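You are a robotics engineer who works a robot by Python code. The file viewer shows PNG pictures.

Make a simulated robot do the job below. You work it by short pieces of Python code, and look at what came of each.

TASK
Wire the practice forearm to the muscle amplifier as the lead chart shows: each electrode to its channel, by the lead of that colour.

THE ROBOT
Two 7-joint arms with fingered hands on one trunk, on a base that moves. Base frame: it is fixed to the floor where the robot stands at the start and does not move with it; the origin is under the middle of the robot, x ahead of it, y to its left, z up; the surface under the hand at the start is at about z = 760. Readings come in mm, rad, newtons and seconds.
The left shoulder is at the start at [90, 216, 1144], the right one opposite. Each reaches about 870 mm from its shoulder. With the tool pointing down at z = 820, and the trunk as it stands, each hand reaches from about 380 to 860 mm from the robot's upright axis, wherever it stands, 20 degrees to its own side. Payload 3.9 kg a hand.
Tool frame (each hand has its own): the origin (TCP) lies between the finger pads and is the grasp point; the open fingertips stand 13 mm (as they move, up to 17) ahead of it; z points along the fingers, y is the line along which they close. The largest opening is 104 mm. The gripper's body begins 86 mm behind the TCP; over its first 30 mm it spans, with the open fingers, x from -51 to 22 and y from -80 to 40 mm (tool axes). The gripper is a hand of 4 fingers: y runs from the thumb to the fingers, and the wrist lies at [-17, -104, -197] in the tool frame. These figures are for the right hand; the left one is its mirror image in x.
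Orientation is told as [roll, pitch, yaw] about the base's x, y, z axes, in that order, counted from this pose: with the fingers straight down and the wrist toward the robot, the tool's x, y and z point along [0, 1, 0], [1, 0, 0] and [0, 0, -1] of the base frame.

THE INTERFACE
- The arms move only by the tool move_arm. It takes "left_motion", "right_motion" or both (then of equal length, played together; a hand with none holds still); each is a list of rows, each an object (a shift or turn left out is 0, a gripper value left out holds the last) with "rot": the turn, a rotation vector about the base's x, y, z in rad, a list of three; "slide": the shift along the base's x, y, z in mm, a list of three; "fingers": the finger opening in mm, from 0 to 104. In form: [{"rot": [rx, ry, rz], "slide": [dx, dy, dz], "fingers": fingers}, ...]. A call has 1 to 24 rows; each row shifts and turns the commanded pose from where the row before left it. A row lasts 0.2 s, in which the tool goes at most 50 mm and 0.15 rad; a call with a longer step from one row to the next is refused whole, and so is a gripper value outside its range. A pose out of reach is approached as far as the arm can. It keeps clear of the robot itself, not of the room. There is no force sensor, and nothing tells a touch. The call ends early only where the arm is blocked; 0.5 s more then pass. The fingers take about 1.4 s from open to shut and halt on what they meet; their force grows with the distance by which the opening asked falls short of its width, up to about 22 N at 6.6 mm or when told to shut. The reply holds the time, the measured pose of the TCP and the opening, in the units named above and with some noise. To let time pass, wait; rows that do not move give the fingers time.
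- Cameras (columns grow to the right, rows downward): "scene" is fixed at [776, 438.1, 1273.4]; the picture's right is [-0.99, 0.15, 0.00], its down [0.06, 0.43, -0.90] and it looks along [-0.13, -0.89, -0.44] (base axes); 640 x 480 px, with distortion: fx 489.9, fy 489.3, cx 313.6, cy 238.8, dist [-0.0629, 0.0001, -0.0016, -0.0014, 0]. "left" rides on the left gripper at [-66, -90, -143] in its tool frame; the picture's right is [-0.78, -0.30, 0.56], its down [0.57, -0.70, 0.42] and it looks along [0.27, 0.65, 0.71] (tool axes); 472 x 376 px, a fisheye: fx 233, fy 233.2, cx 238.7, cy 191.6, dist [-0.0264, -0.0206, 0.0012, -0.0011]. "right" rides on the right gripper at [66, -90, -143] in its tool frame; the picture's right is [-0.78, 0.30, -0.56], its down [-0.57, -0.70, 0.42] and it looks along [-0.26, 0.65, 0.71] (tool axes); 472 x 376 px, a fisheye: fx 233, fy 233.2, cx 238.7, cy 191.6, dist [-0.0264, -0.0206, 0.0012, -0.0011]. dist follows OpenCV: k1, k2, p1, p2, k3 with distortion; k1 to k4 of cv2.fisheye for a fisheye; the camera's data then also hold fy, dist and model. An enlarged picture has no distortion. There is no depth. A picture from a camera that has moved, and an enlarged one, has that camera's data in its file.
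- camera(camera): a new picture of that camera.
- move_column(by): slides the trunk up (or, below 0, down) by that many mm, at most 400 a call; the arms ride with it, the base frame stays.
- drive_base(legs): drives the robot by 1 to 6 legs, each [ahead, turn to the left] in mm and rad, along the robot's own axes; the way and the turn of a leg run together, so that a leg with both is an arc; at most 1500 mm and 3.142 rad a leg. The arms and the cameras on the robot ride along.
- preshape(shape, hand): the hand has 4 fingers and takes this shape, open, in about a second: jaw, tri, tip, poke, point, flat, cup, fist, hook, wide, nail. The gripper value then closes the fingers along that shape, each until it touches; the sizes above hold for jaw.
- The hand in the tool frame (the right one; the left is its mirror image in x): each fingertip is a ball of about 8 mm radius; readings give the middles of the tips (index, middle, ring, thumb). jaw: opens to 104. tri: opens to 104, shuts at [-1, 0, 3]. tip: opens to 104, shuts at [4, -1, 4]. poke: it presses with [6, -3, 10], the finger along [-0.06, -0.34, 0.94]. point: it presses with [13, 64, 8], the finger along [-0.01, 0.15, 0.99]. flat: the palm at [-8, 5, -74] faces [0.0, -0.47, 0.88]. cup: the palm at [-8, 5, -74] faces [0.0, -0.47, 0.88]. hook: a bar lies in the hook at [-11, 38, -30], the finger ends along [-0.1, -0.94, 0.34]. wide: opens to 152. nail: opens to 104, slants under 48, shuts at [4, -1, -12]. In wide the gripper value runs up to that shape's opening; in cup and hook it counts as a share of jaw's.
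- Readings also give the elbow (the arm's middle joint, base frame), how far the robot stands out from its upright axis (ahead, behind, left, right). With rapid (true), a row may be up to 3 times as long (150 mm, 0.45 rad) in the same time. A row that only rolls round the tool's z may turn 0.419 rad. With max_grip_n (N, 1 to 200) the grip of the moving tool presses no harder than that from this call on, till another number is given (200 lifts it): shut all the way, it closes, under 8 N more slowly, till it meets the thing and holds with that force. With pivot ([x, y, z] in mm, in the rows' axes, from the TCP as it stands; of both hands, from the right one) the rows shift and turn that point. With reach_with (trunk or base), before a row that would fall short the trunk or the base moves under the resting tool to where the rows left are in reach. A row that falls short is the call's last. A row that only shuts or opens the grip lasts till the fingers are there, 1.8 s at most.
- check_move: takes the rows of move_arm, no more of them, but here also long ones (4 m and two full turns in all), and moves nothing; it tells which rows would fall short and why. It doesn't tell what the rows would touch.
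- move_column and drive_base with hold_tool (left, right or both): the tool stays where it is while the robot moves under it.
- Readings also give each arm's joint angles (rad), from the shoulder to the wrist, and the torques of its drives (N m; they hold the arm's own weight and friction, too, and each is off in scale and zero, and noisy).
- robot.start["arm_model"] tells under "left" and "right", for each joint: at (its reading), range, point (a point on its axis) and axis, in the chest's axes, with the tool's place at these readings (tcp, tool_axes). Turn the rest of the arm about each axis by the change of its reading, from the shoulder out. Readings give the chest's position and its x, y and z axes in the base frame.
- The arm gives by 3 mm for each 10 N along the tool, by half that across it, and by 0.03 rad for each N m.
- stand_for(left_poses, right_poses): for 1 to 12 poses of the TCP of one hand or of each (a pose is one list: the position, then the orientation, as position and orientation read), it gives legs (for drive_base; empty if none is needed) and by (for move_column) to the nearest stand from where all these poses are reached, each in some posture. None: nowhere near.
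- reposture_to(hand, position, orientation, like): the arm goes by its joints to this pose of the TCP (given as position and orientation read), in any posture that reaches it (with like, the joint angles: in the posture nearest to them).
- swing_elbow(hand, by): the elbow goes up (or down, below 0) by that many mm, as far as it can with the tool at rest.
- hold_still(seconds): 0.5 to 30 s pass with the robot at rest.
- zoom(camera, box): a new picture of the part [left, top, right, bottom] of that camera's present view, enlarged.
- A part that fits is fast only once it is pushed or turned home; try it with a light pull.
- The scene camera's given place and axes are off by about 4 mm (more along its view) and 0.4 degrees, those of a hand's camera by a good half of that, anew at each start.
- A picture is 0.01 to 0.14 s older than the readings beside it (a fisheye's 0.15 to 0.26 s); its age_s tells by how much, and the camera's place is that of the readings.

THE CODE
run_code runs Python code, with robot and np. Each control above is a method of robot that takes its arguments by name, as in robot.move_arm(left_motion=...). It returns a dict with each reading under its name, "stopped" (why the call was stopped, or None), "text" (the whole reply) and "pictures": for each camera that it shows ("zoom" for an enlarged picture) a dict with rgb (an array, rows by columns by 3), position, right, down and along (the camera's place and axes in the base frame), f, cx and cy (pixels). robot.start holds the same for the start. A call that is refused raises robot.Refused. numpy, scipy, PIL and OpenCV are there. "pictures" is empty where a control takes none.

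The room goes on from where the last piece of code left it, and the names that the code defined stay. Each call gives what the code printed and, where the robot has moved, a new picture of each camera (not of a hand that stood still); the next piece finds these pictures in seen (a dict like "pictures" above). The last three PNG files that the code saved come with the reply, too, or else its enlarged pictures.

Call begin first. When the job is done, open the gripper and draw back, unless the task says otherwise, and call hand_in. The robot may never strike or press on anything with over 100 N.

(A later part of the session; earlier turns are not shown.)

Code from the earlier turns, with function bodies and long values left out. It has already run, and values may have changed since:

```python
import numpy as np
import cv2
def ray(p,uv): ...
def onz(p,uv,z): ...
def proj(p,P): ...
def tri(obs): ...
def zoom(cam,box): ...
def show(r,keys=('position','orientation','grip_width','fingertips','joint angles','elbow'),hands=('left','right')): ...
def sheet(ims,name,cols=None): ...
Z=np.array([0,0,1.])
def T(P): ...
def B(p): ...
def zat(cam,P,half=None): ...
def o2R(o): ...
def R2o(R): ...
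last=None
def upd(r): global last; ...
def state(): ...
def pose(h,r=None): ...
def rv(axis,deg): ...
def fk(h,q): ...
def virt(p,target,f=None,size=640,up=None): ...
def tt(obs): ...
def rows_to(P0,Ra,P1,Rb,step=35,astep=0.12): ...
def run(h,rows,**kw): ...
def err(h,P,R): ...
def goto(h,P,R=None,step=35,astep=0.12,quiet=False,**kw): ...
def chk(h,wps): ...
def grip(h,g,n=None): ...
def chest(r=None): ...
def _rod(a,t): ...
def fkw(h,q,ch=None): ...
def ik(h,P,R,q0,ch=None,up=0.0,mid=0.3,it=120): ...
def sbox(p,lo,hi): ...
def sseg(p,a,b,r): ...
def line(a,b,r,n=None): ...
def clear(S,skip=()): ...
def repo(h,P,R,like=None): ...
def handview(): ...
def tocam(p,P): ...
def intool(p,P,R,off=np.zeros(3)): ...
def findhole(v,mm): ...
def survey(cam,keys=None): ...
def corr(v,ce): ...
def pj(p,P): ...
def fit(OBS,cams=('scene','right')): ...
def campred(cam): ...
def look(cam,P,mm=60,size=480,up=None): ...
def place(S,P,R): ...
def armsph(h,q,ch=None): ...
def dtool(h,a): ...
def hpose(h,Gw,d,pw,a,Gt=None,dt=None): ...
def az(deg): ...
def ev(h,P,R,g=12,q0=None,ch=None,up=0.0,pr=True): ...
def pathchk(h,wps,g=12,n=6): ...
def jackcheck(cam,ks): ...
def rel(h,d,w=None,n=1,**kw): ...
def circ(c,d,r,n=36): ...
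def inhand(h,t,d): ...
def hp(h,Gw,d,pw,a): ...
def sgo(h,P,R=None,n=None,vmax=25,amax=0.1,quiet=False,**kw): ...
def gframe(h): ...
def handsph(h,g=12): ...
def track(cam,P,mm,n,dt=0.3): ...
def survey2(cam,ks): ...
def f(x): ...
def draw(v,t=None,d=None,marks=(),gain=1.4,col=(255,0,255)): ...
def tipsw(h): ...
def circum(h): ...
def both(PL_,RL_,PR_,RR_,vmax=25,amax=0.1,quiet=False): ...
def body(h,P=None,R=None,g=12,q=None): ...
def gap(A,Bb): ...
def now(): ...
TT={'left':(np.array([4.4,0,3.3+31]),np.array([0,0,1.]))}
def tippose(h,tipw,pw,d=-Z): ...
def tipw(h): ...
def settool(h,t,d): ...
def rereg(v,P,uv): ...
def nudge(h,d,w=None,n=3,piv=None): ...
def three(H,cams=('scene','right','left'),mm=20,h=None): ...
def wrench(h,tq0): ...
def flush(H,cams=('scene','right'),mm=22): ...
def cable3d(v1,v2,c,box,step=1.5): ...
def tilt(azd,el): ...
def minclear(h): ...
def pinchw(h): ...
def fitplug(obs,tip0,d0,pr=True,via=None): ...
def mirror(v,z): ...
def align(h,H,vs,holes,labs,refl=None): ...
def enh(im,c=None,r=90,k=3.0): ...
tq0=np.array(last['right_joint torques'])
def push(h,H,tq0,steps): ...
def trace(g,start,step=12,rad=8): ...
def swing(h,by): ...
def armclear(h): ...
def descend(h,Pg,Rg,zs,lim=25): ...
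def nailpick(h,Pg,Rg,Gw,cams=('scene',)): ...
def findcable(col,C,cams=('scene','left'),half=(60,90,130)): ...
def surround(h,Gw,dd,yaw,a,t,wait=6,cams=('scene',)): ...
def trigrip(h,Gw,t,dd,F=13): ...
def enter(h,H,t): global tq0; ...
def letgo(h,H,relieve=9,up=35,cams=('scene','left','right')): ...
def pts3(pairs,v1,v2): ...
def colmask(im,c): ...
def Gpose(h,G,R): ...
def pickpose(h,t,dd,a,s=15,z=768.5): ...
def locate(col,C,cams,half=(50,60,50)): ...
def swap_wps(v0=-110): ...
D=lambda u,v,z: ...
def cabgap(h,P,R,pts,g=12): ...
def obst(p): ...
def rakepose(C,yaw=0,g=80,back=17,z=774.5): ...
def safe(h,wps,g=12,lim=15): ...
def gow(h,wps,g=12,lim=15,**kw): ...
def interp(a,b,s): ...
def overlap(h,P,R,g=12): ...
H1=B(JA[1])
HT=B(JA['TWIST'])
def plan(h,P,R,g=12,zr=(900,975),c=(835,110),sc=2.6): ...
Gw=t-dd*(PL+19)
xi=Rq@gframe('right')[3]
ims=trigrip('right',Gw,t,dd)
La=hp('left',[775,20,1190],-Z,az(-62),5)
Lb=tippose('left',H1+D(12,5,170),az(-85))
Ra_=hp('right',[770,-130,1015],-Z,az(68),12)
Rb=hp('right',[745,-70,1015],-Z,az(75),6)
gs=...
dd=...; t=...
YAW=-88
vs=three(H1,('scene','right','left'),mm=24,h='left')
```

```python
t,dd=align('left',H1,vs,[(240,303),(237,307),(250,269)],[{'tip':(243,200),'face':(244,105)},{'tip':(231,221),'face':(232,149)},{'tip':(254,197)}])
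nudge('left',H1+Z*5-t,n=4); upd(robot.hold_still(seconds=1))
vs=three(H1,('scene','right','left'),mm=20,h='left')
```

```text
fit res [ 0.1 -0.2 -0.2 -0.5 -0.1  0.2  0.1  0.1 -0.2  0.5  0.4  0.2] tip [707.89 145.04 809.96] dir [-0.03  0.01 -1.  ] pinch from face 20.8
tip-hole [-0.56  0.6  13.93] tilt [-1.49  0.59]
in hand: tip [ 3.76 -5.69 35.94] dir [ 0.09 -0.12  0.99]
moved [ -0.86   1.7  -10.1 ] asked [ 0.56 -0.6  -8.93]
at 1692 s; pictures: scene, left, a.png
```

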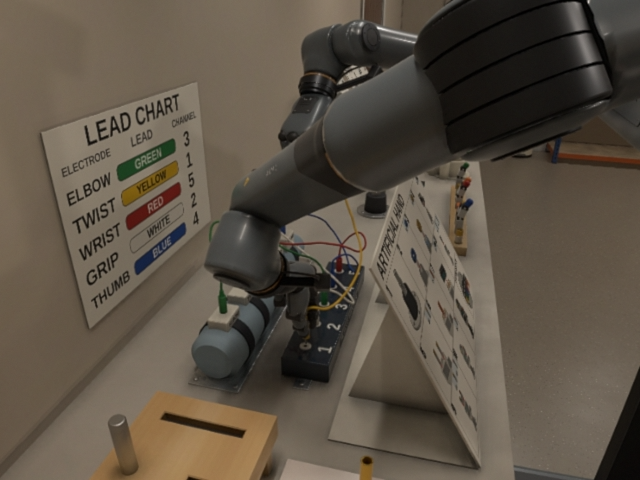

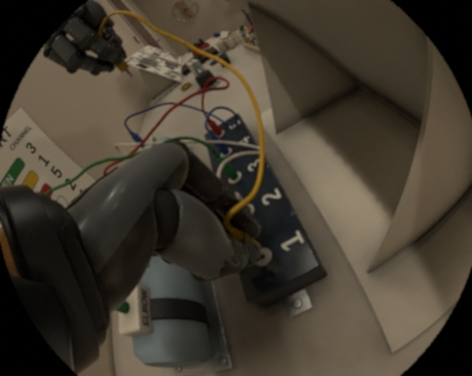

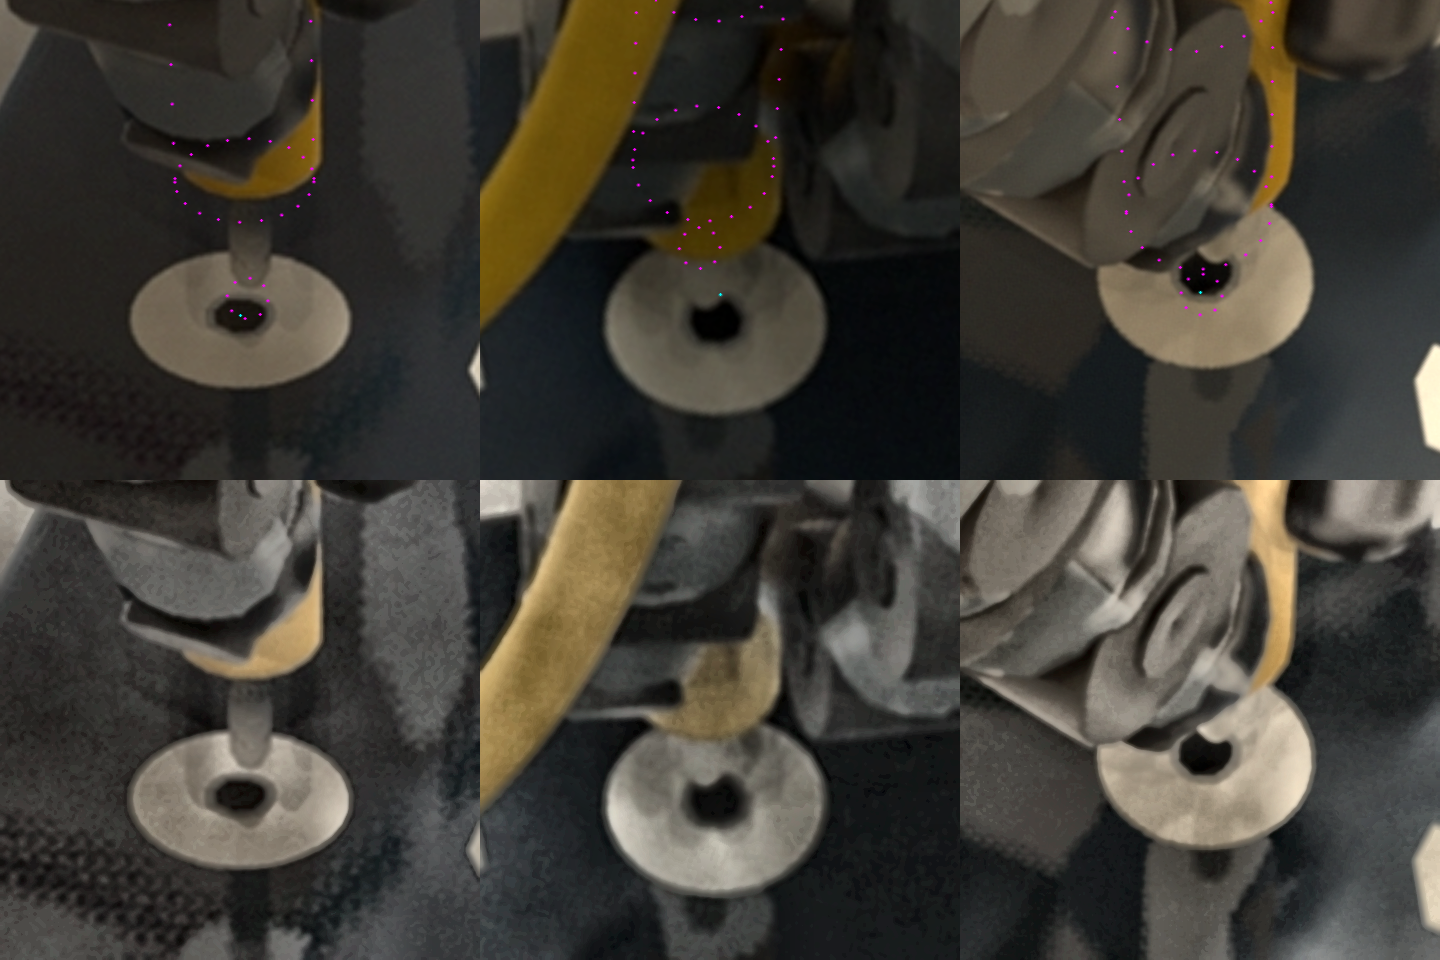

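```python
t,dd=align('left',H1,vs,[(241,316),(236,322),(245,275)],[{'tip':(250,269),'face':(249,157)},{'tip':(227,288),'face':(227,206)},{'tip':(254,242)}])
print(enter('left',H1,t))
sheet(flush(H1,('scene','right','left')),'a.png')
```

```text
fit res [ 0.  -0.  -0.1 -0.2  0.   0.2  0.1 -0.2  0.   0.2  0.3 -0.1] tip [707.68 144.28 801.14] dir [-0.02 -0.02 -1.  ] pinch from face 19.5
tip-hole [-0.77 -0.15  5.11] tilt [-1.03 -1.17]
in hand: tip [ 4.12 -3.06 35.  ] dir [ 0.1  -0.09  0.99]
moved [ 2.4  -1.24  1.  ] asked [0.77 0.15 0.  ]
asked 8.605917841650012 tip [ 1.35 -1.51 -2.19] F [-0.8   0.19  3.81] [[-7.2, 6.2, 5.1], [11.8, 5.7, 2.7], [1.1, -12.1, 2.9]]
(np.float64(-2.194082158349943), np.float64(3.8091922813193086))
at 1696 s; pictures: scene, left, a.png
```

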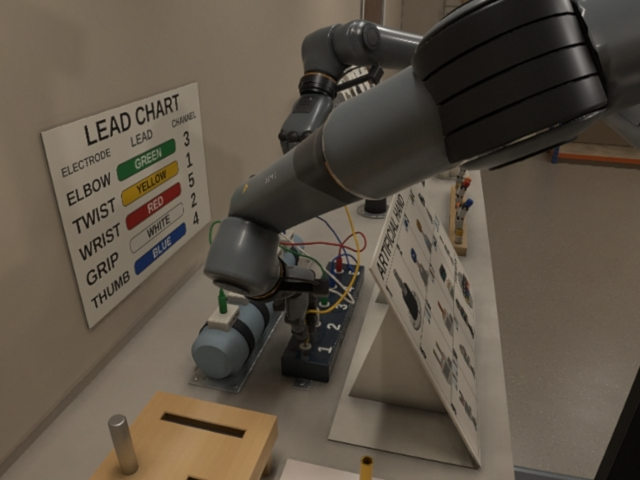

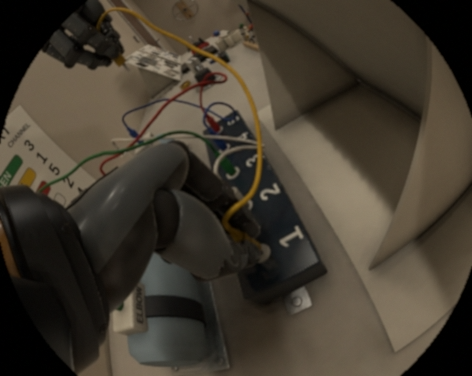

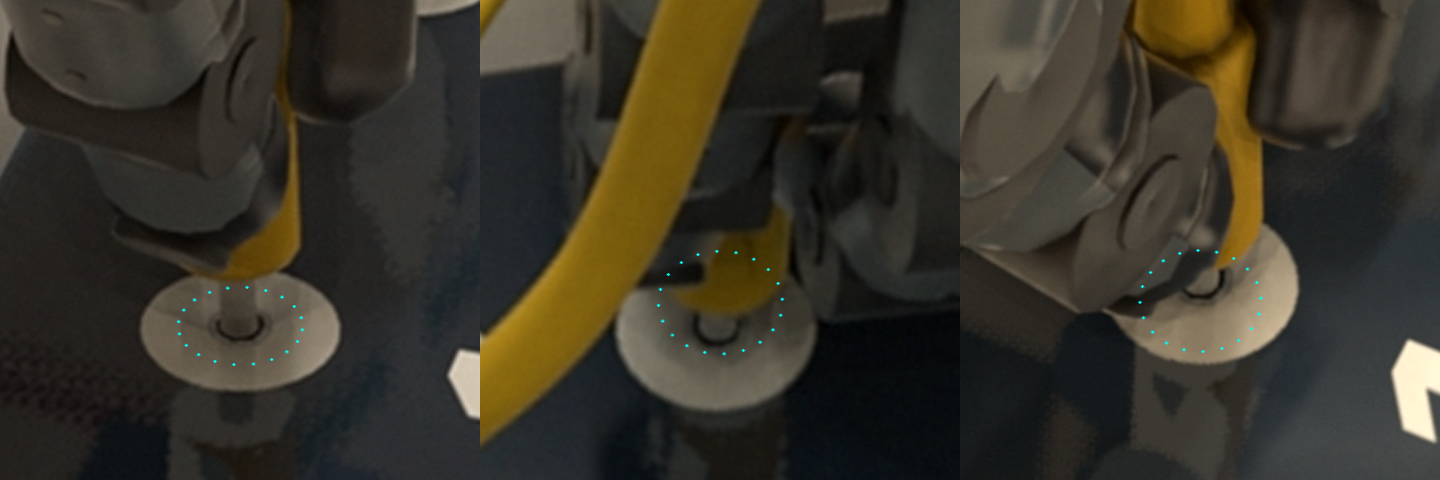

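```python
nudge('left',D(-0.7,0,0),n=2); push('left',H1,tq0,[4,4,3,3,3]); print(minclear('left'))
sheet(flush(H1,('scene','right','left')),'a.png')
```

```text
moved [-0.56 -0.47 -1.  ] asked [-0.7 -0.   0. ]
asked 4 tip [ 1.27 -2.89 -5.39] F [-0.1   0.04  6.  ] [[-6.9, 6.0, 4.0], [11.8, 5.7, 2.7], [0.8, -11.5, 1.4]]
asked 4 tip [ 1.08 -2.28 -9.19] F [0.16 0.39 8.3 ] [[-6.9, 6.0, 4.0], [11.8, 5.7, 2.7], [1.0, -11.2, 2.5]]
asked 3 tip [  1.04  -2.19 -11.39] F [-0.11  0.21  8.89] [[-6.9, 6.0, 4.0], [11.8, 5.7, 2.7], [1.0, -11.2, 2.5]]
asked 3 tip [  1.73  -2.76 -12.89] F [0.23 0.06 9.58] [[-6.9, 6.0, 4.0], [11.8, 5.7, 2.7], [0.5, -10.7, 2.6]]
asked 3 tip [  2.23  -1.31 -14.19] F [-0.36 -0.35 14.56] [[-6.9, 6.0, 4.0], [11.8, 5.7, 2.7], [0.5, -10.7, 2.6]]
(15.6, 'amp')
at 1704 s; pictures: scene, left, a.png
```

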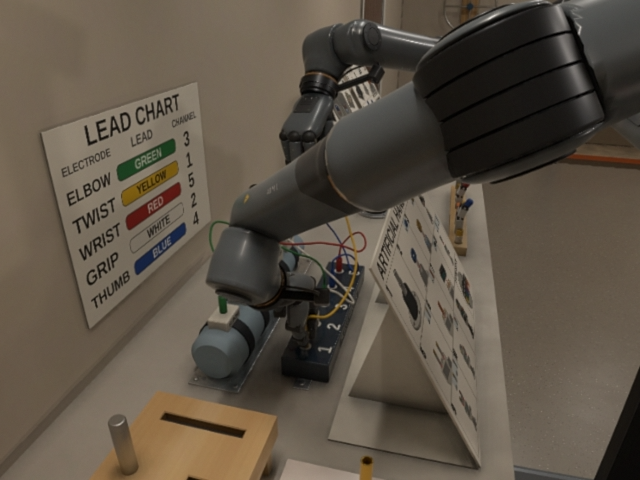

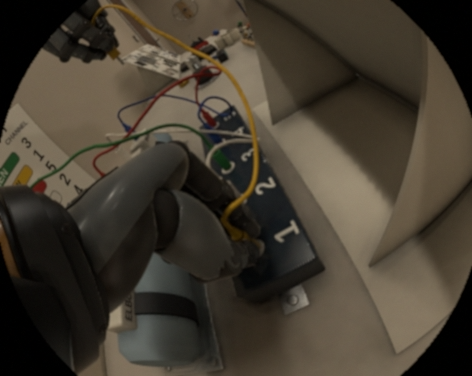

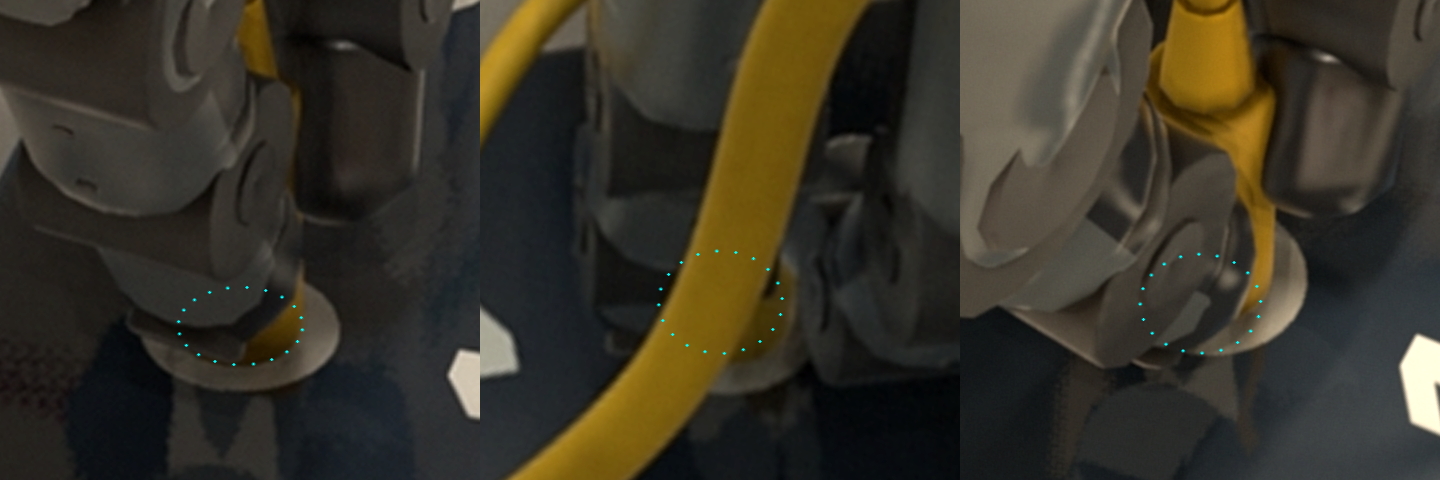

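```python
push('left',H1,tq0,[1.5]); letgo('left',H1,relieve=9)
```

```text
asked 1.5 tip [  0.54  -3.23 -13.99] F [-1.29  1.23 18.23] [[-6.9, 6.0, 4.0], [11.4, 5.1, 1.8], [0.8, -11.9, 3.0]]
asked -9 tip [  0.83  -1.6  -12.59] F [ 0.63 -1.36  1.65] [[-7.4, 6.8, 5.8], [10.1, 5.7, 4.4], [1.5, -11.4, 2.8]]
left grip 30.0 [[-8.8, 21.8, 3.1], [10.5, 22.9, 4.2], [30.5, -7.0, -53.7], [-0.4, -22.9, 2.7]]
left at [709.32 144.03 854.6 ] err [-0.68 -0.19 -0.4 ] 0.0 elbow [ 502.05  407.97 1247.4 ] q [1.152, 1.004, -1.588, 1.508, 2.409, -0.759, -1.346]
(31.4, 'poster')
at 1711 s; pictures: scene, left, a.png
```

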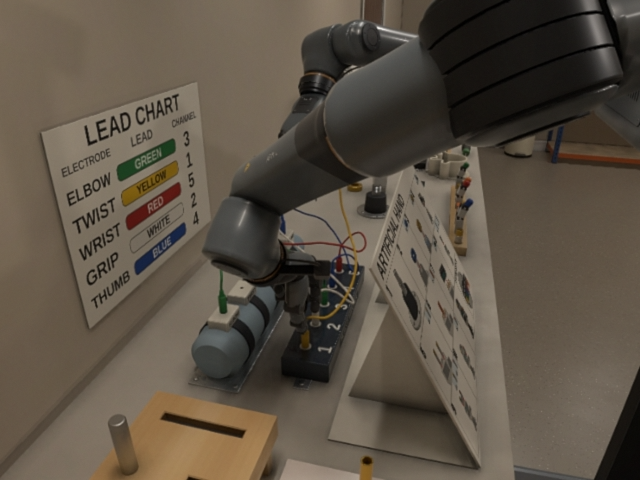

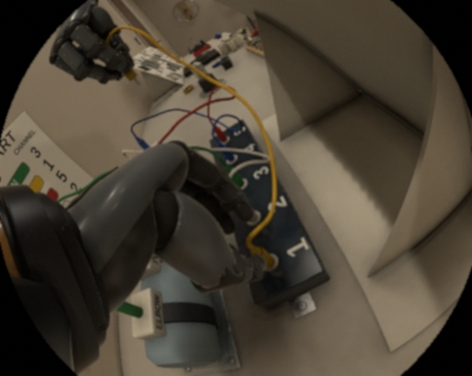

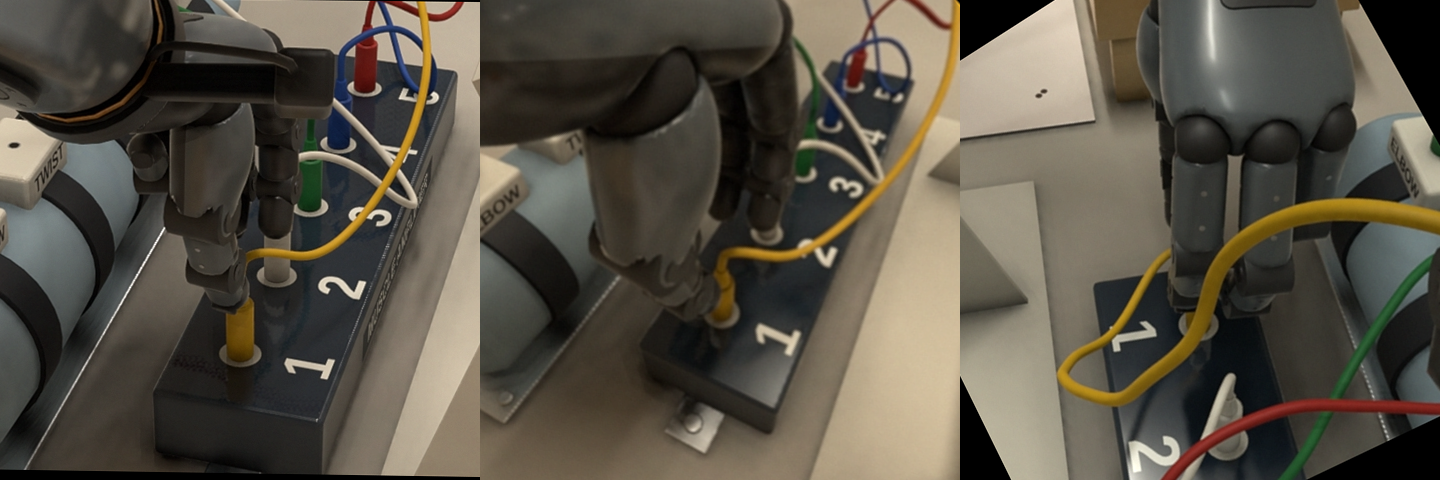

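```python
P,R=pose('left'); sgo('left',P+D(8,3,40),vmax=10)
Lv=hp('left',[850,305,1040],-Z,az(-80),5)
gow('left',[(P+D(20,15,140),R),(P+D(50,80,190),R),Lv],28,vmax=18)
t,dd=tipw('right'); vs=[look(c,t+Z*12,mm=28,up=Z) for c in ('scene','left','right')]
sheet([draw(v,t,dd) for v in vs]+flush(H1,('scene',)),'a.png'); print(circum('right')); now()
```

```text
left at [718.31 146.68 894.3 ] err [-0.99  0.35  0.3 ] 0.11 elbow [ 502.48  415.92 1276.  ] q [1.232, 1.066, -1.595, 1.567, 2.431, -0.794, -1.3]
path: hand (50.8, 'poster') arm (122.7, 'poster') ik 0.0 q [ 1.21  0.99 -1.05  0.95  2.11 -1.43 -1.23]
left at [728.53 158.72 993.8 ] err [0.79 0.31 0.8 ] 0.0 elbow [ 482.49  437.49 1321.  ] q [1.339, 1.208, -1.52, 1.67, 2.435, -0.922, -1.18]
left at [ 759.    224.26 1044.5 ] err [ 0.32 -0.23  0.1 ] 0.11 elbow [ 474.85  439.7  1333.6 ] q [1.353, 1.251, -1.445, 1.487, 2.492, -1.15, -1.267]
left at [ 849.07  305.56 1044.  ] err [-0.18  0.77 -0.11] 0.31 elbow [ 521.77  386.5  1310.4 ] q [1.356, 0.986, -1.379, 0.874, 2.363, -1.36, -1.332]
(array([-0.41, -0.31]), np.float64(11.615850386814467), array([ 52., 158., -86.]))
left hand [(107.4, 'wall'), (138.6, 'wood')] arm [(115.5, 'wall'), (252.2, 'poster')]
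right hand [(121.3, 'poster'), (143.8, 'elec')] arm [(137.5, 'poster'), (260.5, 'gusset')]
between 261
at 1719 s; pictures: scene, left, a.png
```

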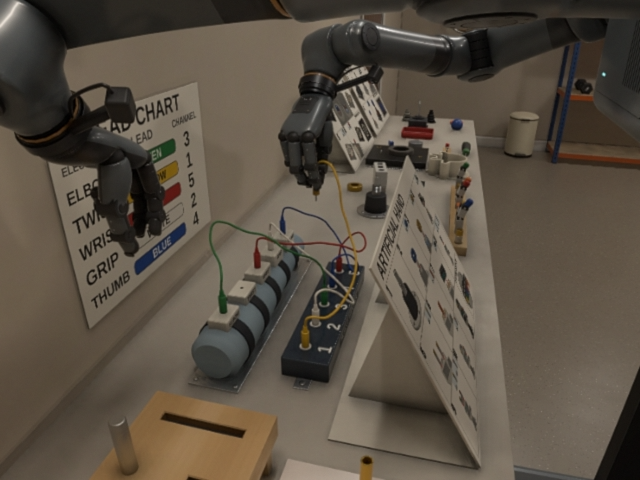

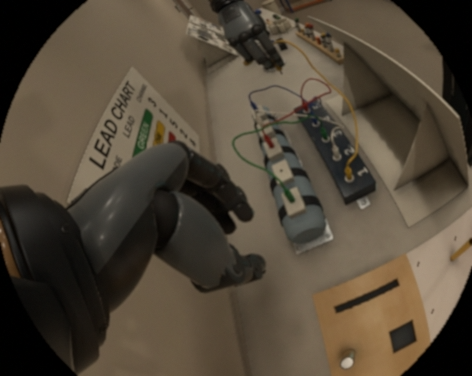

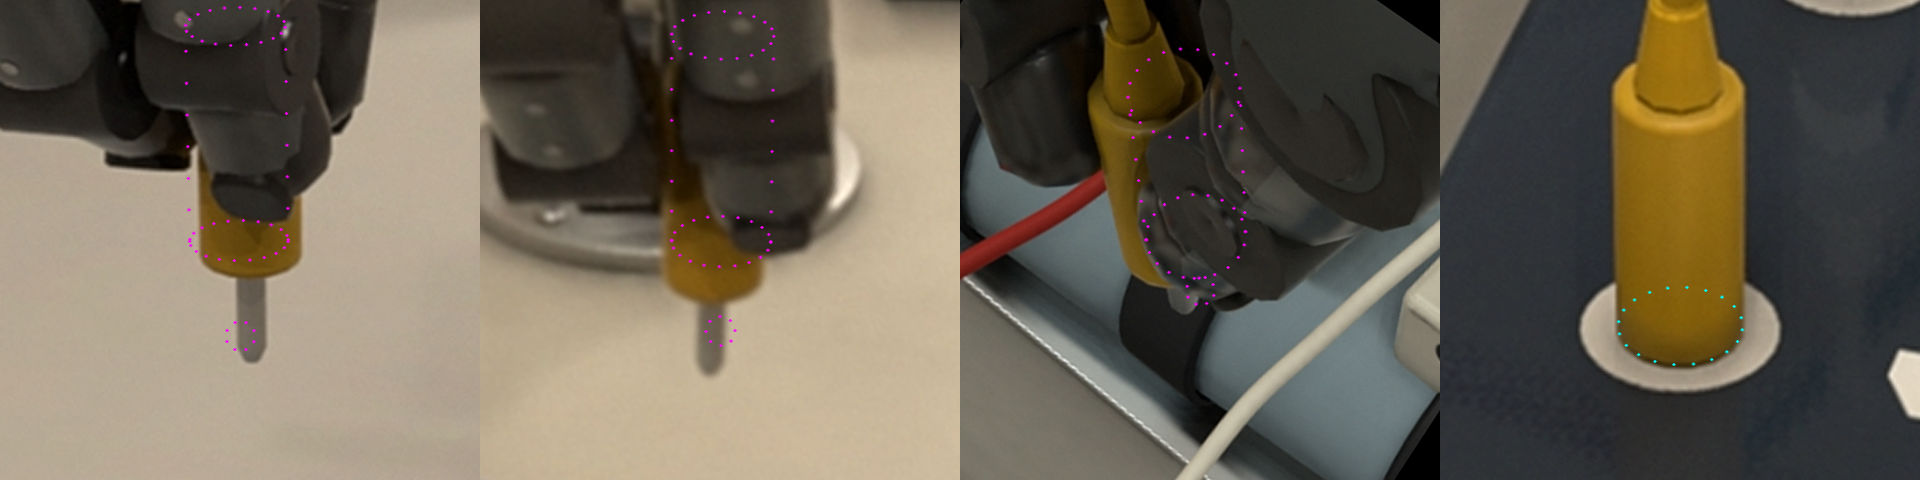

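```python
t,dd=fitplug([(vs[0],{'tip':(251,349),'face':(250,257)}),(vs[1],{'tip':(230,362),'face':(232,276)}),(vs[2],{'tip':(225,297),'rear':(186,95),'relief':(168,33)})],t,dd,via=pinchw('right'))
settool('right',t,dd)
for y in (25,35,45):
    for off in ((-45,25),(-35,18),(-50,35)):
        o=[min(overlap('right',*tippose('right',HT+D(off[0],off[1],dz),az(y)))) for dz in (110,90,70,50,30,14)]
        q,e,c1,c2=ev('right',*tippose('right',HT+D(off[0],off[1],14),az(y)),q0=[1.4,0.5,-1.7,1.4,1.3,-0.5,0.6],up=0.12,pr=False)
        print(y,off,o,c1[:2],c2[0],q)
ims=[plan('right',*tippose('right',HT+D(o[0],o[1],14),az(y)),zr=(920,1000)) for y,o in ((25,(-45,25)),(35,(-40,22)),(45,(-40,15)))]+[plan('right',*tippose('right',HT-Z*12,az(y))) for y in (25,35,45)]
sheet(ims,'a.png',3)
```

```text
fit res [-1.4  1.  -0.9  0.7  1.5 -1.1  1.3 -0.8  0.9 -0.2  0.1  0.   0.3 -0.   0.6  0.9] tip [739.17 -23.98 967.86] dir [ 0.03 -0.13 -0.99] pinch from face 20.9
in hand: tip [-3.24 -0.49 36.4 ] dir [-0.17 -0.11  0.98]
25 (-45, 25) [76, 60, 45, 30, 14, 8] [(43.0, 'elec'), (44.5, 'poster')] (30.6, 'poster') [ 1.65  0.37 -2.23  1.47  0.22 -0.4   2.36]
25 (-35, 18) [67, 54, 37, 22, 10, 4] [(43.0, 'elec'), (52.8, 'poster')] (37.9, 'poster') [ 1.63  0.39 -2.22  1.45  0.23 -0.38  2.32]
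25 (-50, 35) [82, 66, 52, 36, 23, 19] [(40.5, 'poster'), (43.0, 'elec')] (26.9, 'poster') [ 1.67  0.34 -2.24  1.47  0.24 -0.41  2.37]
35 (-45, 25) [77, 60, 45, 32, 17, 11] [(43.0, 'elec'), (48.0, 'poster')] (41.1, 'poster') [ 1.55  0.44 -2.12  1.43  0.22 -0.27  2.08]
35 (-35, 18) [69, 54, 37, 23, 11, 5] [(43.0, 'elec'), (54.0, 'arm')] (47.6, 'poster') [ 1.53  0.45 -2.1   1.41  0.25 -0.25  2.01]
35 (-50, 35) [83, 66, 53, 37, 25, 21] [(43.0, 'elec'), (43.9, 'poster')] (38.1, 'poster') [ 1.56  0.41 -2.13  1.42  0.21 -0.28  2.11]
45 (-45, 25) [79, 62, 47, 34, 20, 16] [(43.0, 'elec'), (54.8, 'arm')] (44.8, 'poster') [ 1.47  0.47 -2.02  1.4   0.45 -0.15  1.62]
45 (-35, 18) [71, 56, 39, 25, 12, 9] [(43.0, 'elec'), (54.0, 'arm')] (50.0, 'poster') [ 1.47  0.47 -2.02  1.38  0.53 -0.14  1.53]
45 (-50, 35) [84, 69, 53, 37, 27, 21] [(43.0, 'elec'), (50.5, 'poster')] (42.4, 'poster') [ 1.48  0.44 -2.03  1.4   0.42 -0.16  1.67]
at 1719 s; pictures: a.png
```

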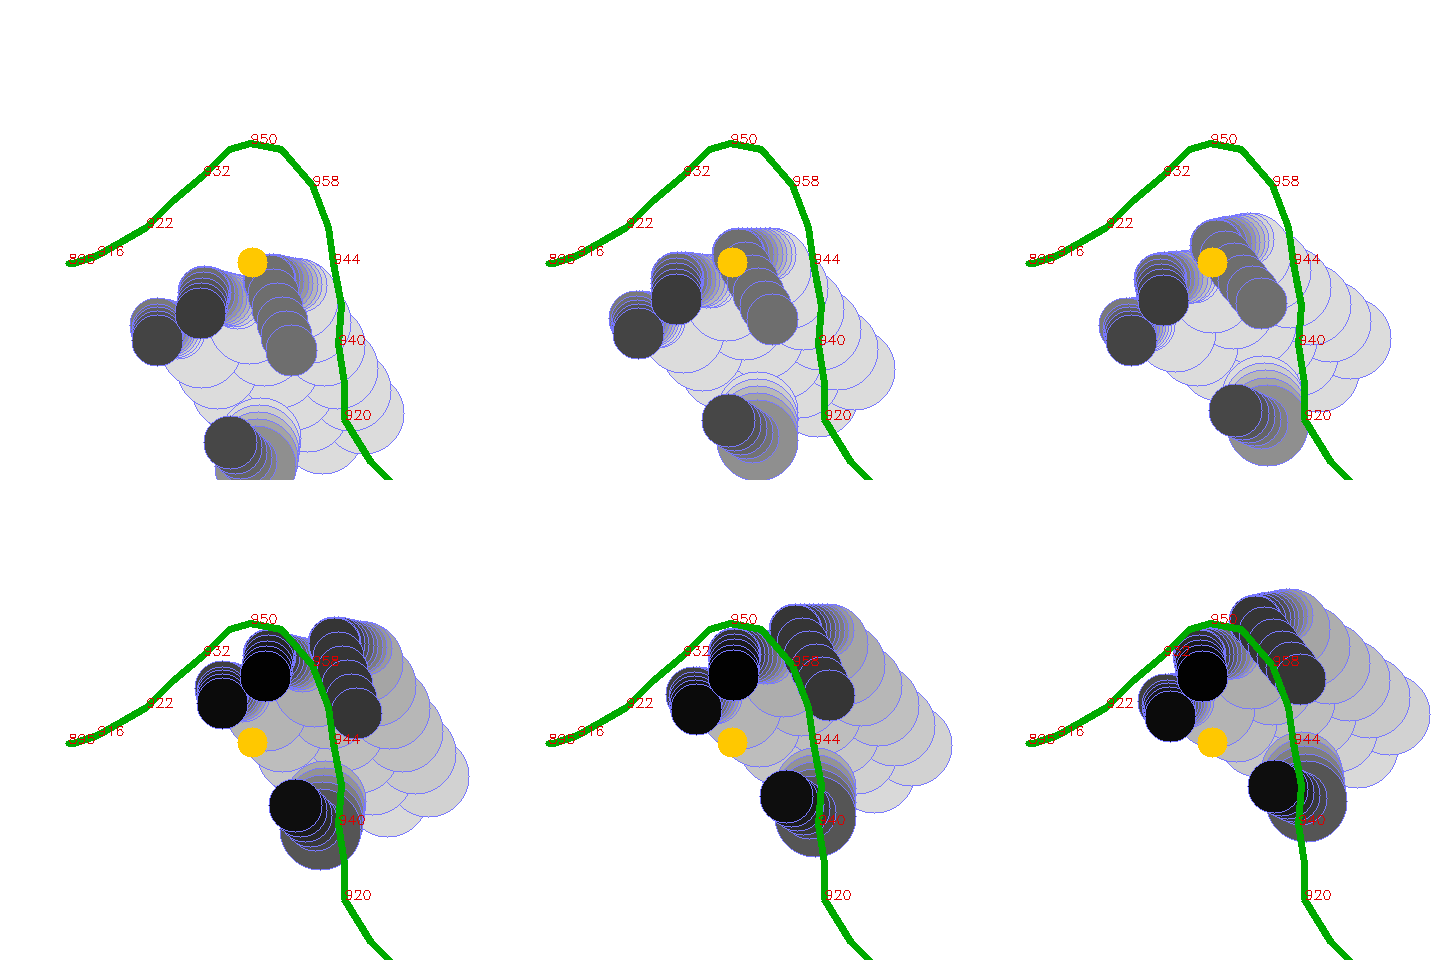

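```python
r=state()
for h in ['left','right']:
    print(h,T(pose(h)[0]),last[h+'_joint angles'],T(last[h+'_elbow']),last[h+'_opening'] if h+'_opening' in last else None)
print(last.keys())
sheet([draw(look('scene',HT+Z*40,mm=200,up=Z)),draw(look('left',HT+Z*20,mm=130,up=Z))],'a.png')
from PIL import Image
p=robot.camera(camera='scene')['pictures']['scene']; Image.fromarray(p['rgb']).resize((1280,960),Image.LANCZOS).save('b.png')
```

```text
left [ 848.97  305.52 1044.1 ] [1.356, 0.988, -1.381, 0.878, 2.363, -1.358, -1.33] [ 521.77  386.5  1310.4 ] None
right [ 739.88  -23.36 1004.4 ] [0.843, 0.785, -0.852, 1.813, 1.435, -1.134, -0.297] [ 494.93 -377.21 1174.3 ] None
dict_keys(['stopped', 'text', 'clock', 'left_position', 'left_orientation', 'left_grip_width', 'left_shape', 'left_fingertips', 'left_joint angles', 'left_joint torques', 'left_elbow', 'right_position', 'right_orientation', 'right_grip_width', 'right_shape', 'right_fingertips', 'right_joint angles', 'right_joint torques', 'right_elbow', 'trunk travel left (down, up)', 'robot x, y, heading', 'stands out', 'chest position', 'chest axes', 'pictures'])
at 1720 s; pictures: scene, a.png, b.png
```

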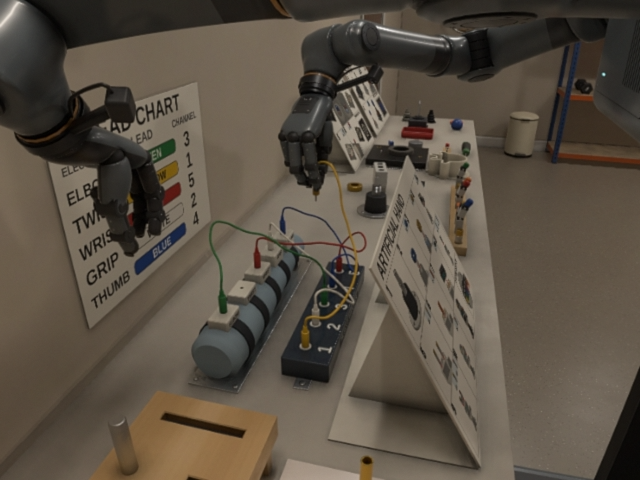

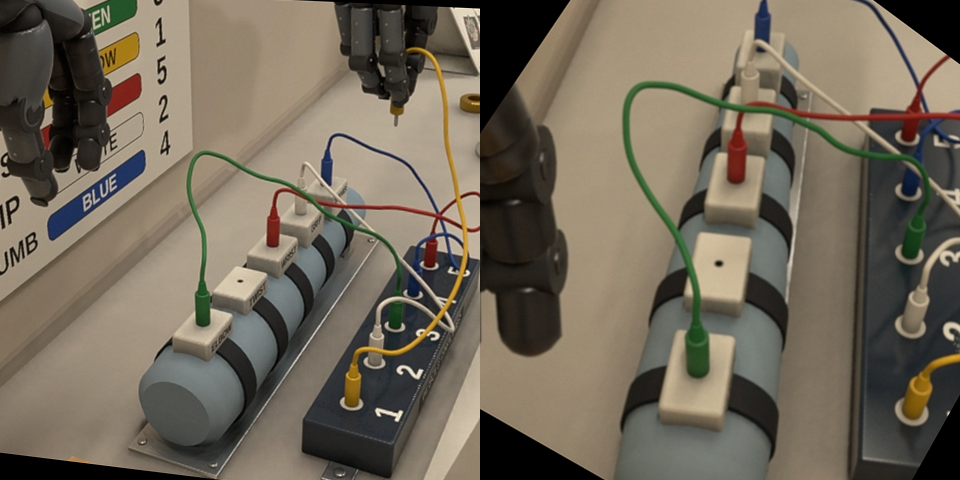

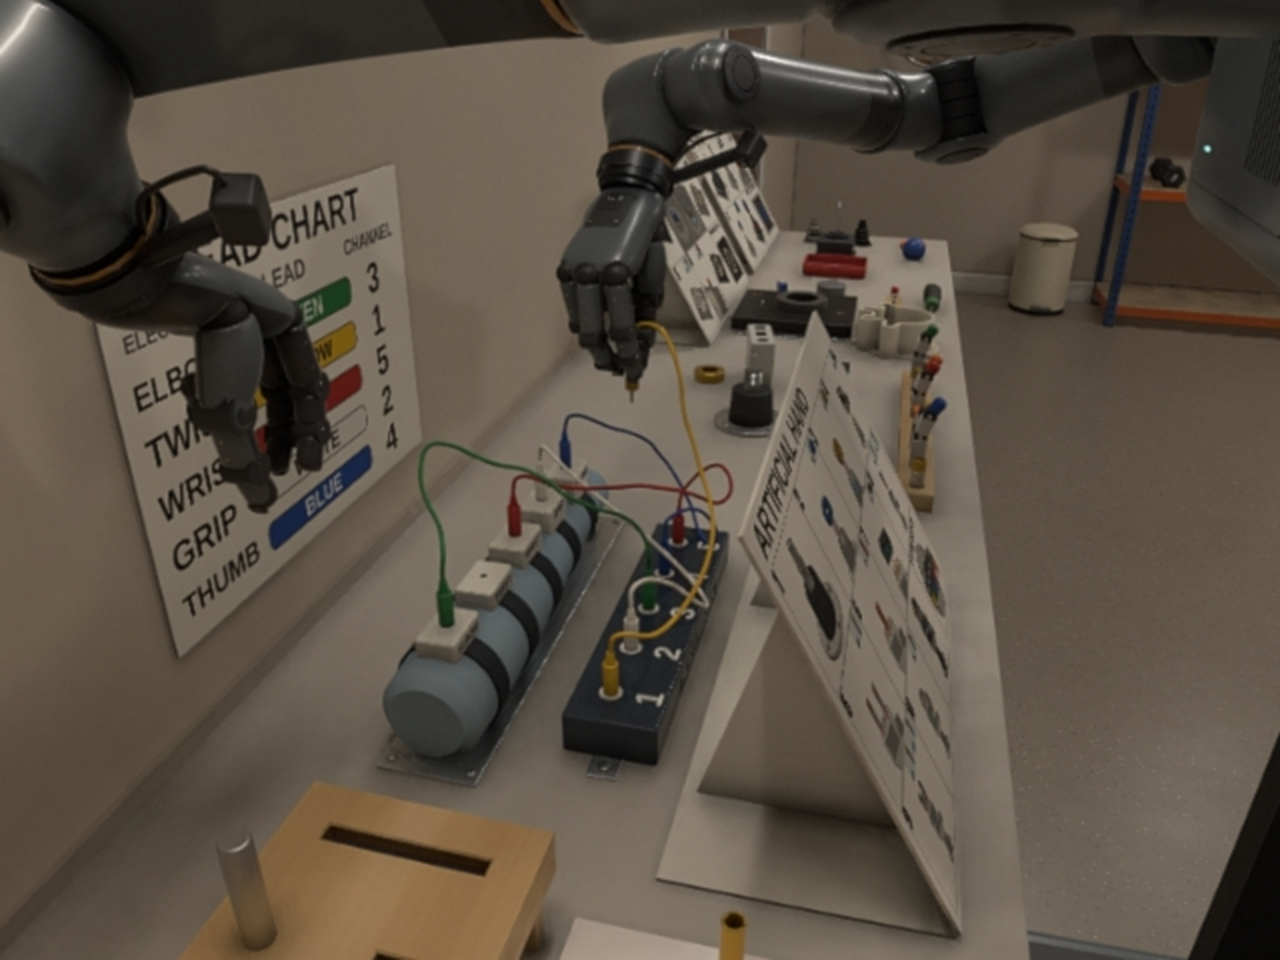

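```python
ims=[]
for yaw in (35,45,55):
    for off,zz in (((-38,20),14),((0,0),14),((0,0),-17)):
        P,R=tippose('right',HT+D(off[0],off[1],zz),az(yaw))
        print(yaw,off,zz,min(overlap('right',P,R)),overlap('right',P,R))
        ev('right',P,R)
        ims.append(cv2.resize(plan('right',P,R),(320,320)))
sheet(ims,'a.png',3)
print(last['trunk travel left (down, up)'],last['chest position'],last['robot x, y, heading'])
```

```text
35 (-38, 20) 14 7 [120, 100, 85, 60, 39, 23, 23, 9, 7, 12, 13, 18, 28, 31, 30, 27, 23, 21, 26, 28, 36, 42]
q [ 0.76  0.33 -1.07  1.46  0.53 -0.81  0.68] e 0.0 hand [(43.0, 'elec'), (53.9, 'poster'), (54.1, 'arm')] arm [(-0.4, 'poster'), (103.0, 'gusset')]
35 (0, 0) 14 -2 [132, 113, 98, 72, 52, 30, 15, -2, 1, 10, 4, 4, 1, 2, 3, 9, 9, 17, 27, 37, 49, 54]
q [ 0.82  0.34 -1.04  1.34  0.65 -0.76  0.56] e 0.0 hand [(45.4, 'elec'), (58.8, 'arm'), (88.2, 'poster')] arm [(12.8, 'poster'), (124.6, 'gusset')]
35 (0, 0) -17 -9 [115, 98, 82, 57, 36, 16, 3, -7, -9, 6, 2, -8, 1, 7, 10, 6, 7, 16, 27, 37, 47, 48]
q [ 0.8   0.29 -1.05  1.26  0.64 -0.69  0.54] e 0.0 hand [(16.2, 'elec'), (29.3, 'arm'), (81.2, 'poster')] arm [(-6.9, 'poster'), (103.9, 'gusset')]
45 (-38, 20) 14 11 [120, 100, 85, 59, 38, 20, 18, 16, 11, 12, 19, 19, 25, 26, 25, 20, 21, 18, 22, 28, 36, 41]
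q [ 0.82  0.36 -1.07  1.43  0.77 -0.76  0.4 ] e 0.0 hand [(43.0, 'elec'), (54.1, 'arm'), (60.9, 'poster')] arm [(14.5, 'poster'), (122.7, 'gusset')]
45 (0, 0) 14 -6 [133, 115, 99, 74, 54, 34, 18, 1, -6, 9, 5, 8, 1, 2, 0, 4, 9, 15, 25, 35, 46, 52]
q [ 0.88  0.35 -1.04  1.29  0.92 -0.73  0.25] e 0.0 hand [(45.3, 'elec'), (58.7, 'arm'), (95.7, 'poster')] arm [(29.4, 'poster'), (146.4, 'gusset')]
45 (0, 0) -17 -14 [116, 101, 85, 60, 41, 22, 9, -2, -14, 1, 5, -6, -1, 2, 5, 7, 6, 13, 23, 33, 43, 46]
q [ 0.86  0.3  -1.05  1.21  0.93 -0.67  0.2 ] e 0.0 hand [(16.1, 'elec'), (28.7, 'arm'), (89.2, 'poster')] arm [(11.6, 'poster'), (127.3, 'gusset')]
55 (-38, 20) 14 14 [121, 101, 85, 60, 38, 18, 14, 14, 16, 14, 21, 24, 25, 24, 22, 15, 17, 17, 19, 25, 34, 40]
q [ 0.87  0.35 -1.05  1.36  1.04 -0.76  0.08] e 0.0 hand [(43.0, 'elec'), (54.2, 'arm'), (71.1, 'poster')] arm [(30.4, 'poster'), (144.2, 'gusset')]
55 (0, 0) 14 -8 [135, 117, 102, 77, 57, 38, 23, 6, -8, 4, 9, 8, -3, 1, 1, -1, 10, 14, 23, 33, 44, 50]
q [ 0.93  0.33 -1.01  1.2   1.19 -0.76 -0.1 ] e 0.0 hand [(45.0, 'elec'), (58.4, 'arm'), (106.5, 'poster')] arm [(44.7, 'poster'), (166.1, 'gusset')]
55 (0, 0) -17 -9 [119, 105, 89, 65, 47, 29, 15, 4, -9, -4, 7, -5, -5, 1, 1, 3, 5, 11, 20, 30, 40, 43]
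q [ 0.92  0.28 -1.02  1.1   1.22 -0.71 -0.17] e 0.0 hand [(16.1, 'elec'), (28.2, 'arm'), (100.6, 'poster')] arm [(28.4, 'poster'), (148.8, 'gusset')]
[-741.0, 199.0] [180.2, -77.8, 1291.4] [180.8, -74.8, -0.411]
at 1720 s; pictures: a.png
```

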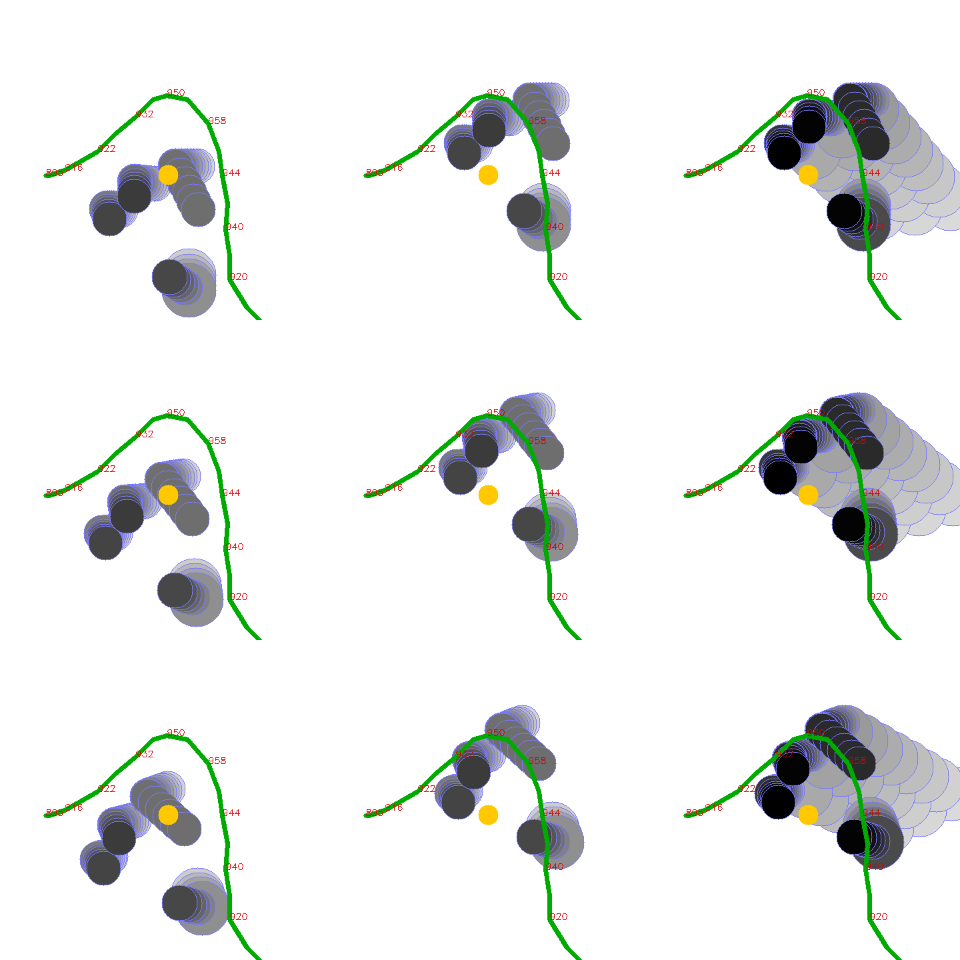

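```python
swing('right',50)
P,R=pose('right')
wps=[(P+Z*25,R),tippose('right',HT+D(-38,20,135),az(50))]
print([T(w[0]) for w in wps])
print(gow('right',wps,vmax=18))
print(minclear('right'))
sheet([draw(look('scene',HT+Z*70,mm=180,up=Z)),draw(look('left',HT+Z*70,mm=150,up=Z))],'a.png')
```

```text
right elbow [ 508.36 -390.09 1219.4 ] [1.002, 0.894, -1.045, 1.82, 1.578, -0.979, -0.29] (121.7, 'poster')
[array([ 740.04,  -22.74, 1030.  ]), array([ 788.54,  120.72, 1029.28])]
path: hand (122.8, 'poster') arm (126.6, 'poster') ik 0.0 q [ 1.11  0.56 -1.15  1.63  1.08 -0.82  0.46]
right at [ 738.92  -20.94 1030.7 ] err [ 1.12 -1.8  -0.7 ] 0.0 elbow [ 509.8  -392.62 1224.4 ] q [1.031, 0.915, -1.002, 1.847, 1.609, -1.028, -0.264]
right at [ 789.43  119.43 1027.1 ] err [-0.89  1.29  2.18] 0.57 elbow [ 550.81 -298.18 1197.6 ] q [1.114, 0.562, -1.131, 1.641, 1.082, -0.846, 0.457]
True
(121.4, 'poster')
at 1725 s; pictures: scene, right, a.png
```

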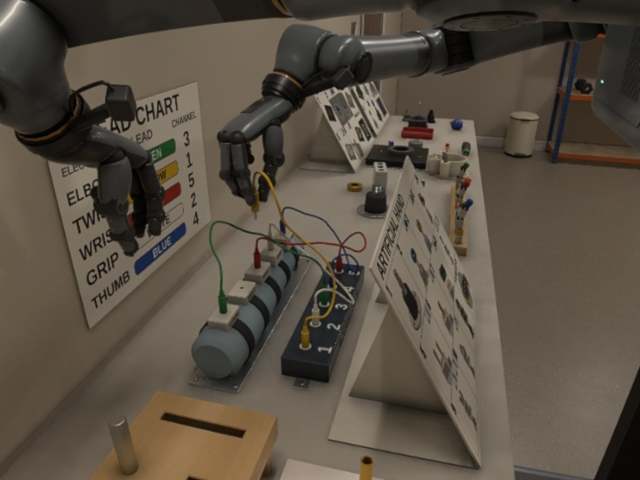

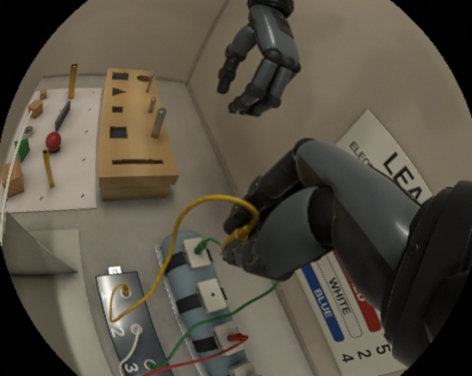

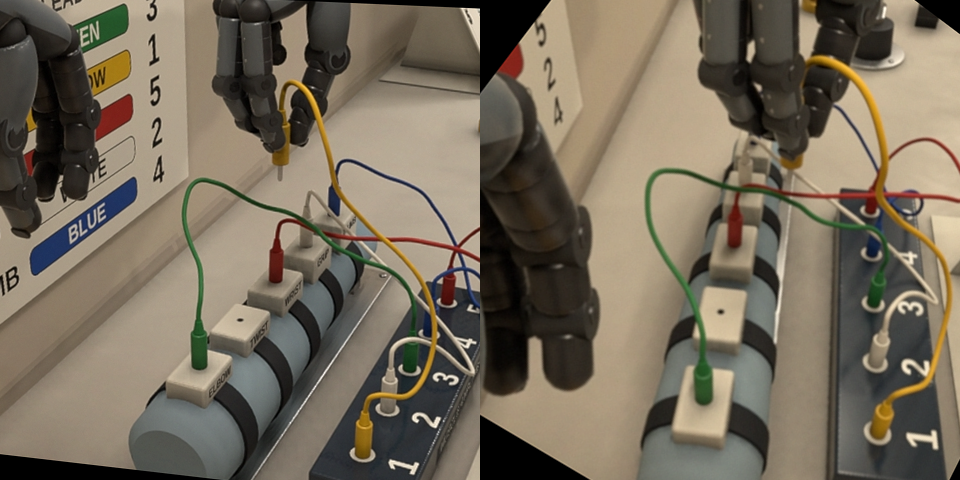

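```python
print(gow('right',[tippose('right',HT+D(-38,20,60),az(50))],vmax=12))
print(minclear('right'))
pathchk('right',[tippose('right',HT+D(-38,20,14),az(50)),tippose('right',HT+D(0,0,14),az(50)),tippose('right',HT+D(0,0,-17),az(50))])
sheet([draw(look('scene',HT+Z*60,mm=130,up=Z)),draw(look('left',HT+Z*60,mm=120,up=Z)),draw(look('right',HT+Z*40,mm=110,up=Z))],'a.png')
```

```text
path: hand (89.0, 'elec') arm (68.7, 'poster') ik 0.0 q [ 1.02  0.5  -1.2   1.54  1.   -0.73  0.43]
right at [787.82 121.34 954.  ] err [ 0.72 -0.62  0.28] 0.28 elbow [ 539.54 -286.97 1163.9 ] q [1.031, 0.503, -1.21, 1.536, 1.004, -0.719, 0.436]
True
(69.9, 'poster')
path: hand (16.1, 'elec') arm (38.4, 'poster') ik 0.0 q [ 1.01  0.39 -1.25  1.21  1.19 -0.57  0.15]
at 1728 s; pictures: scene, right, a.png
```

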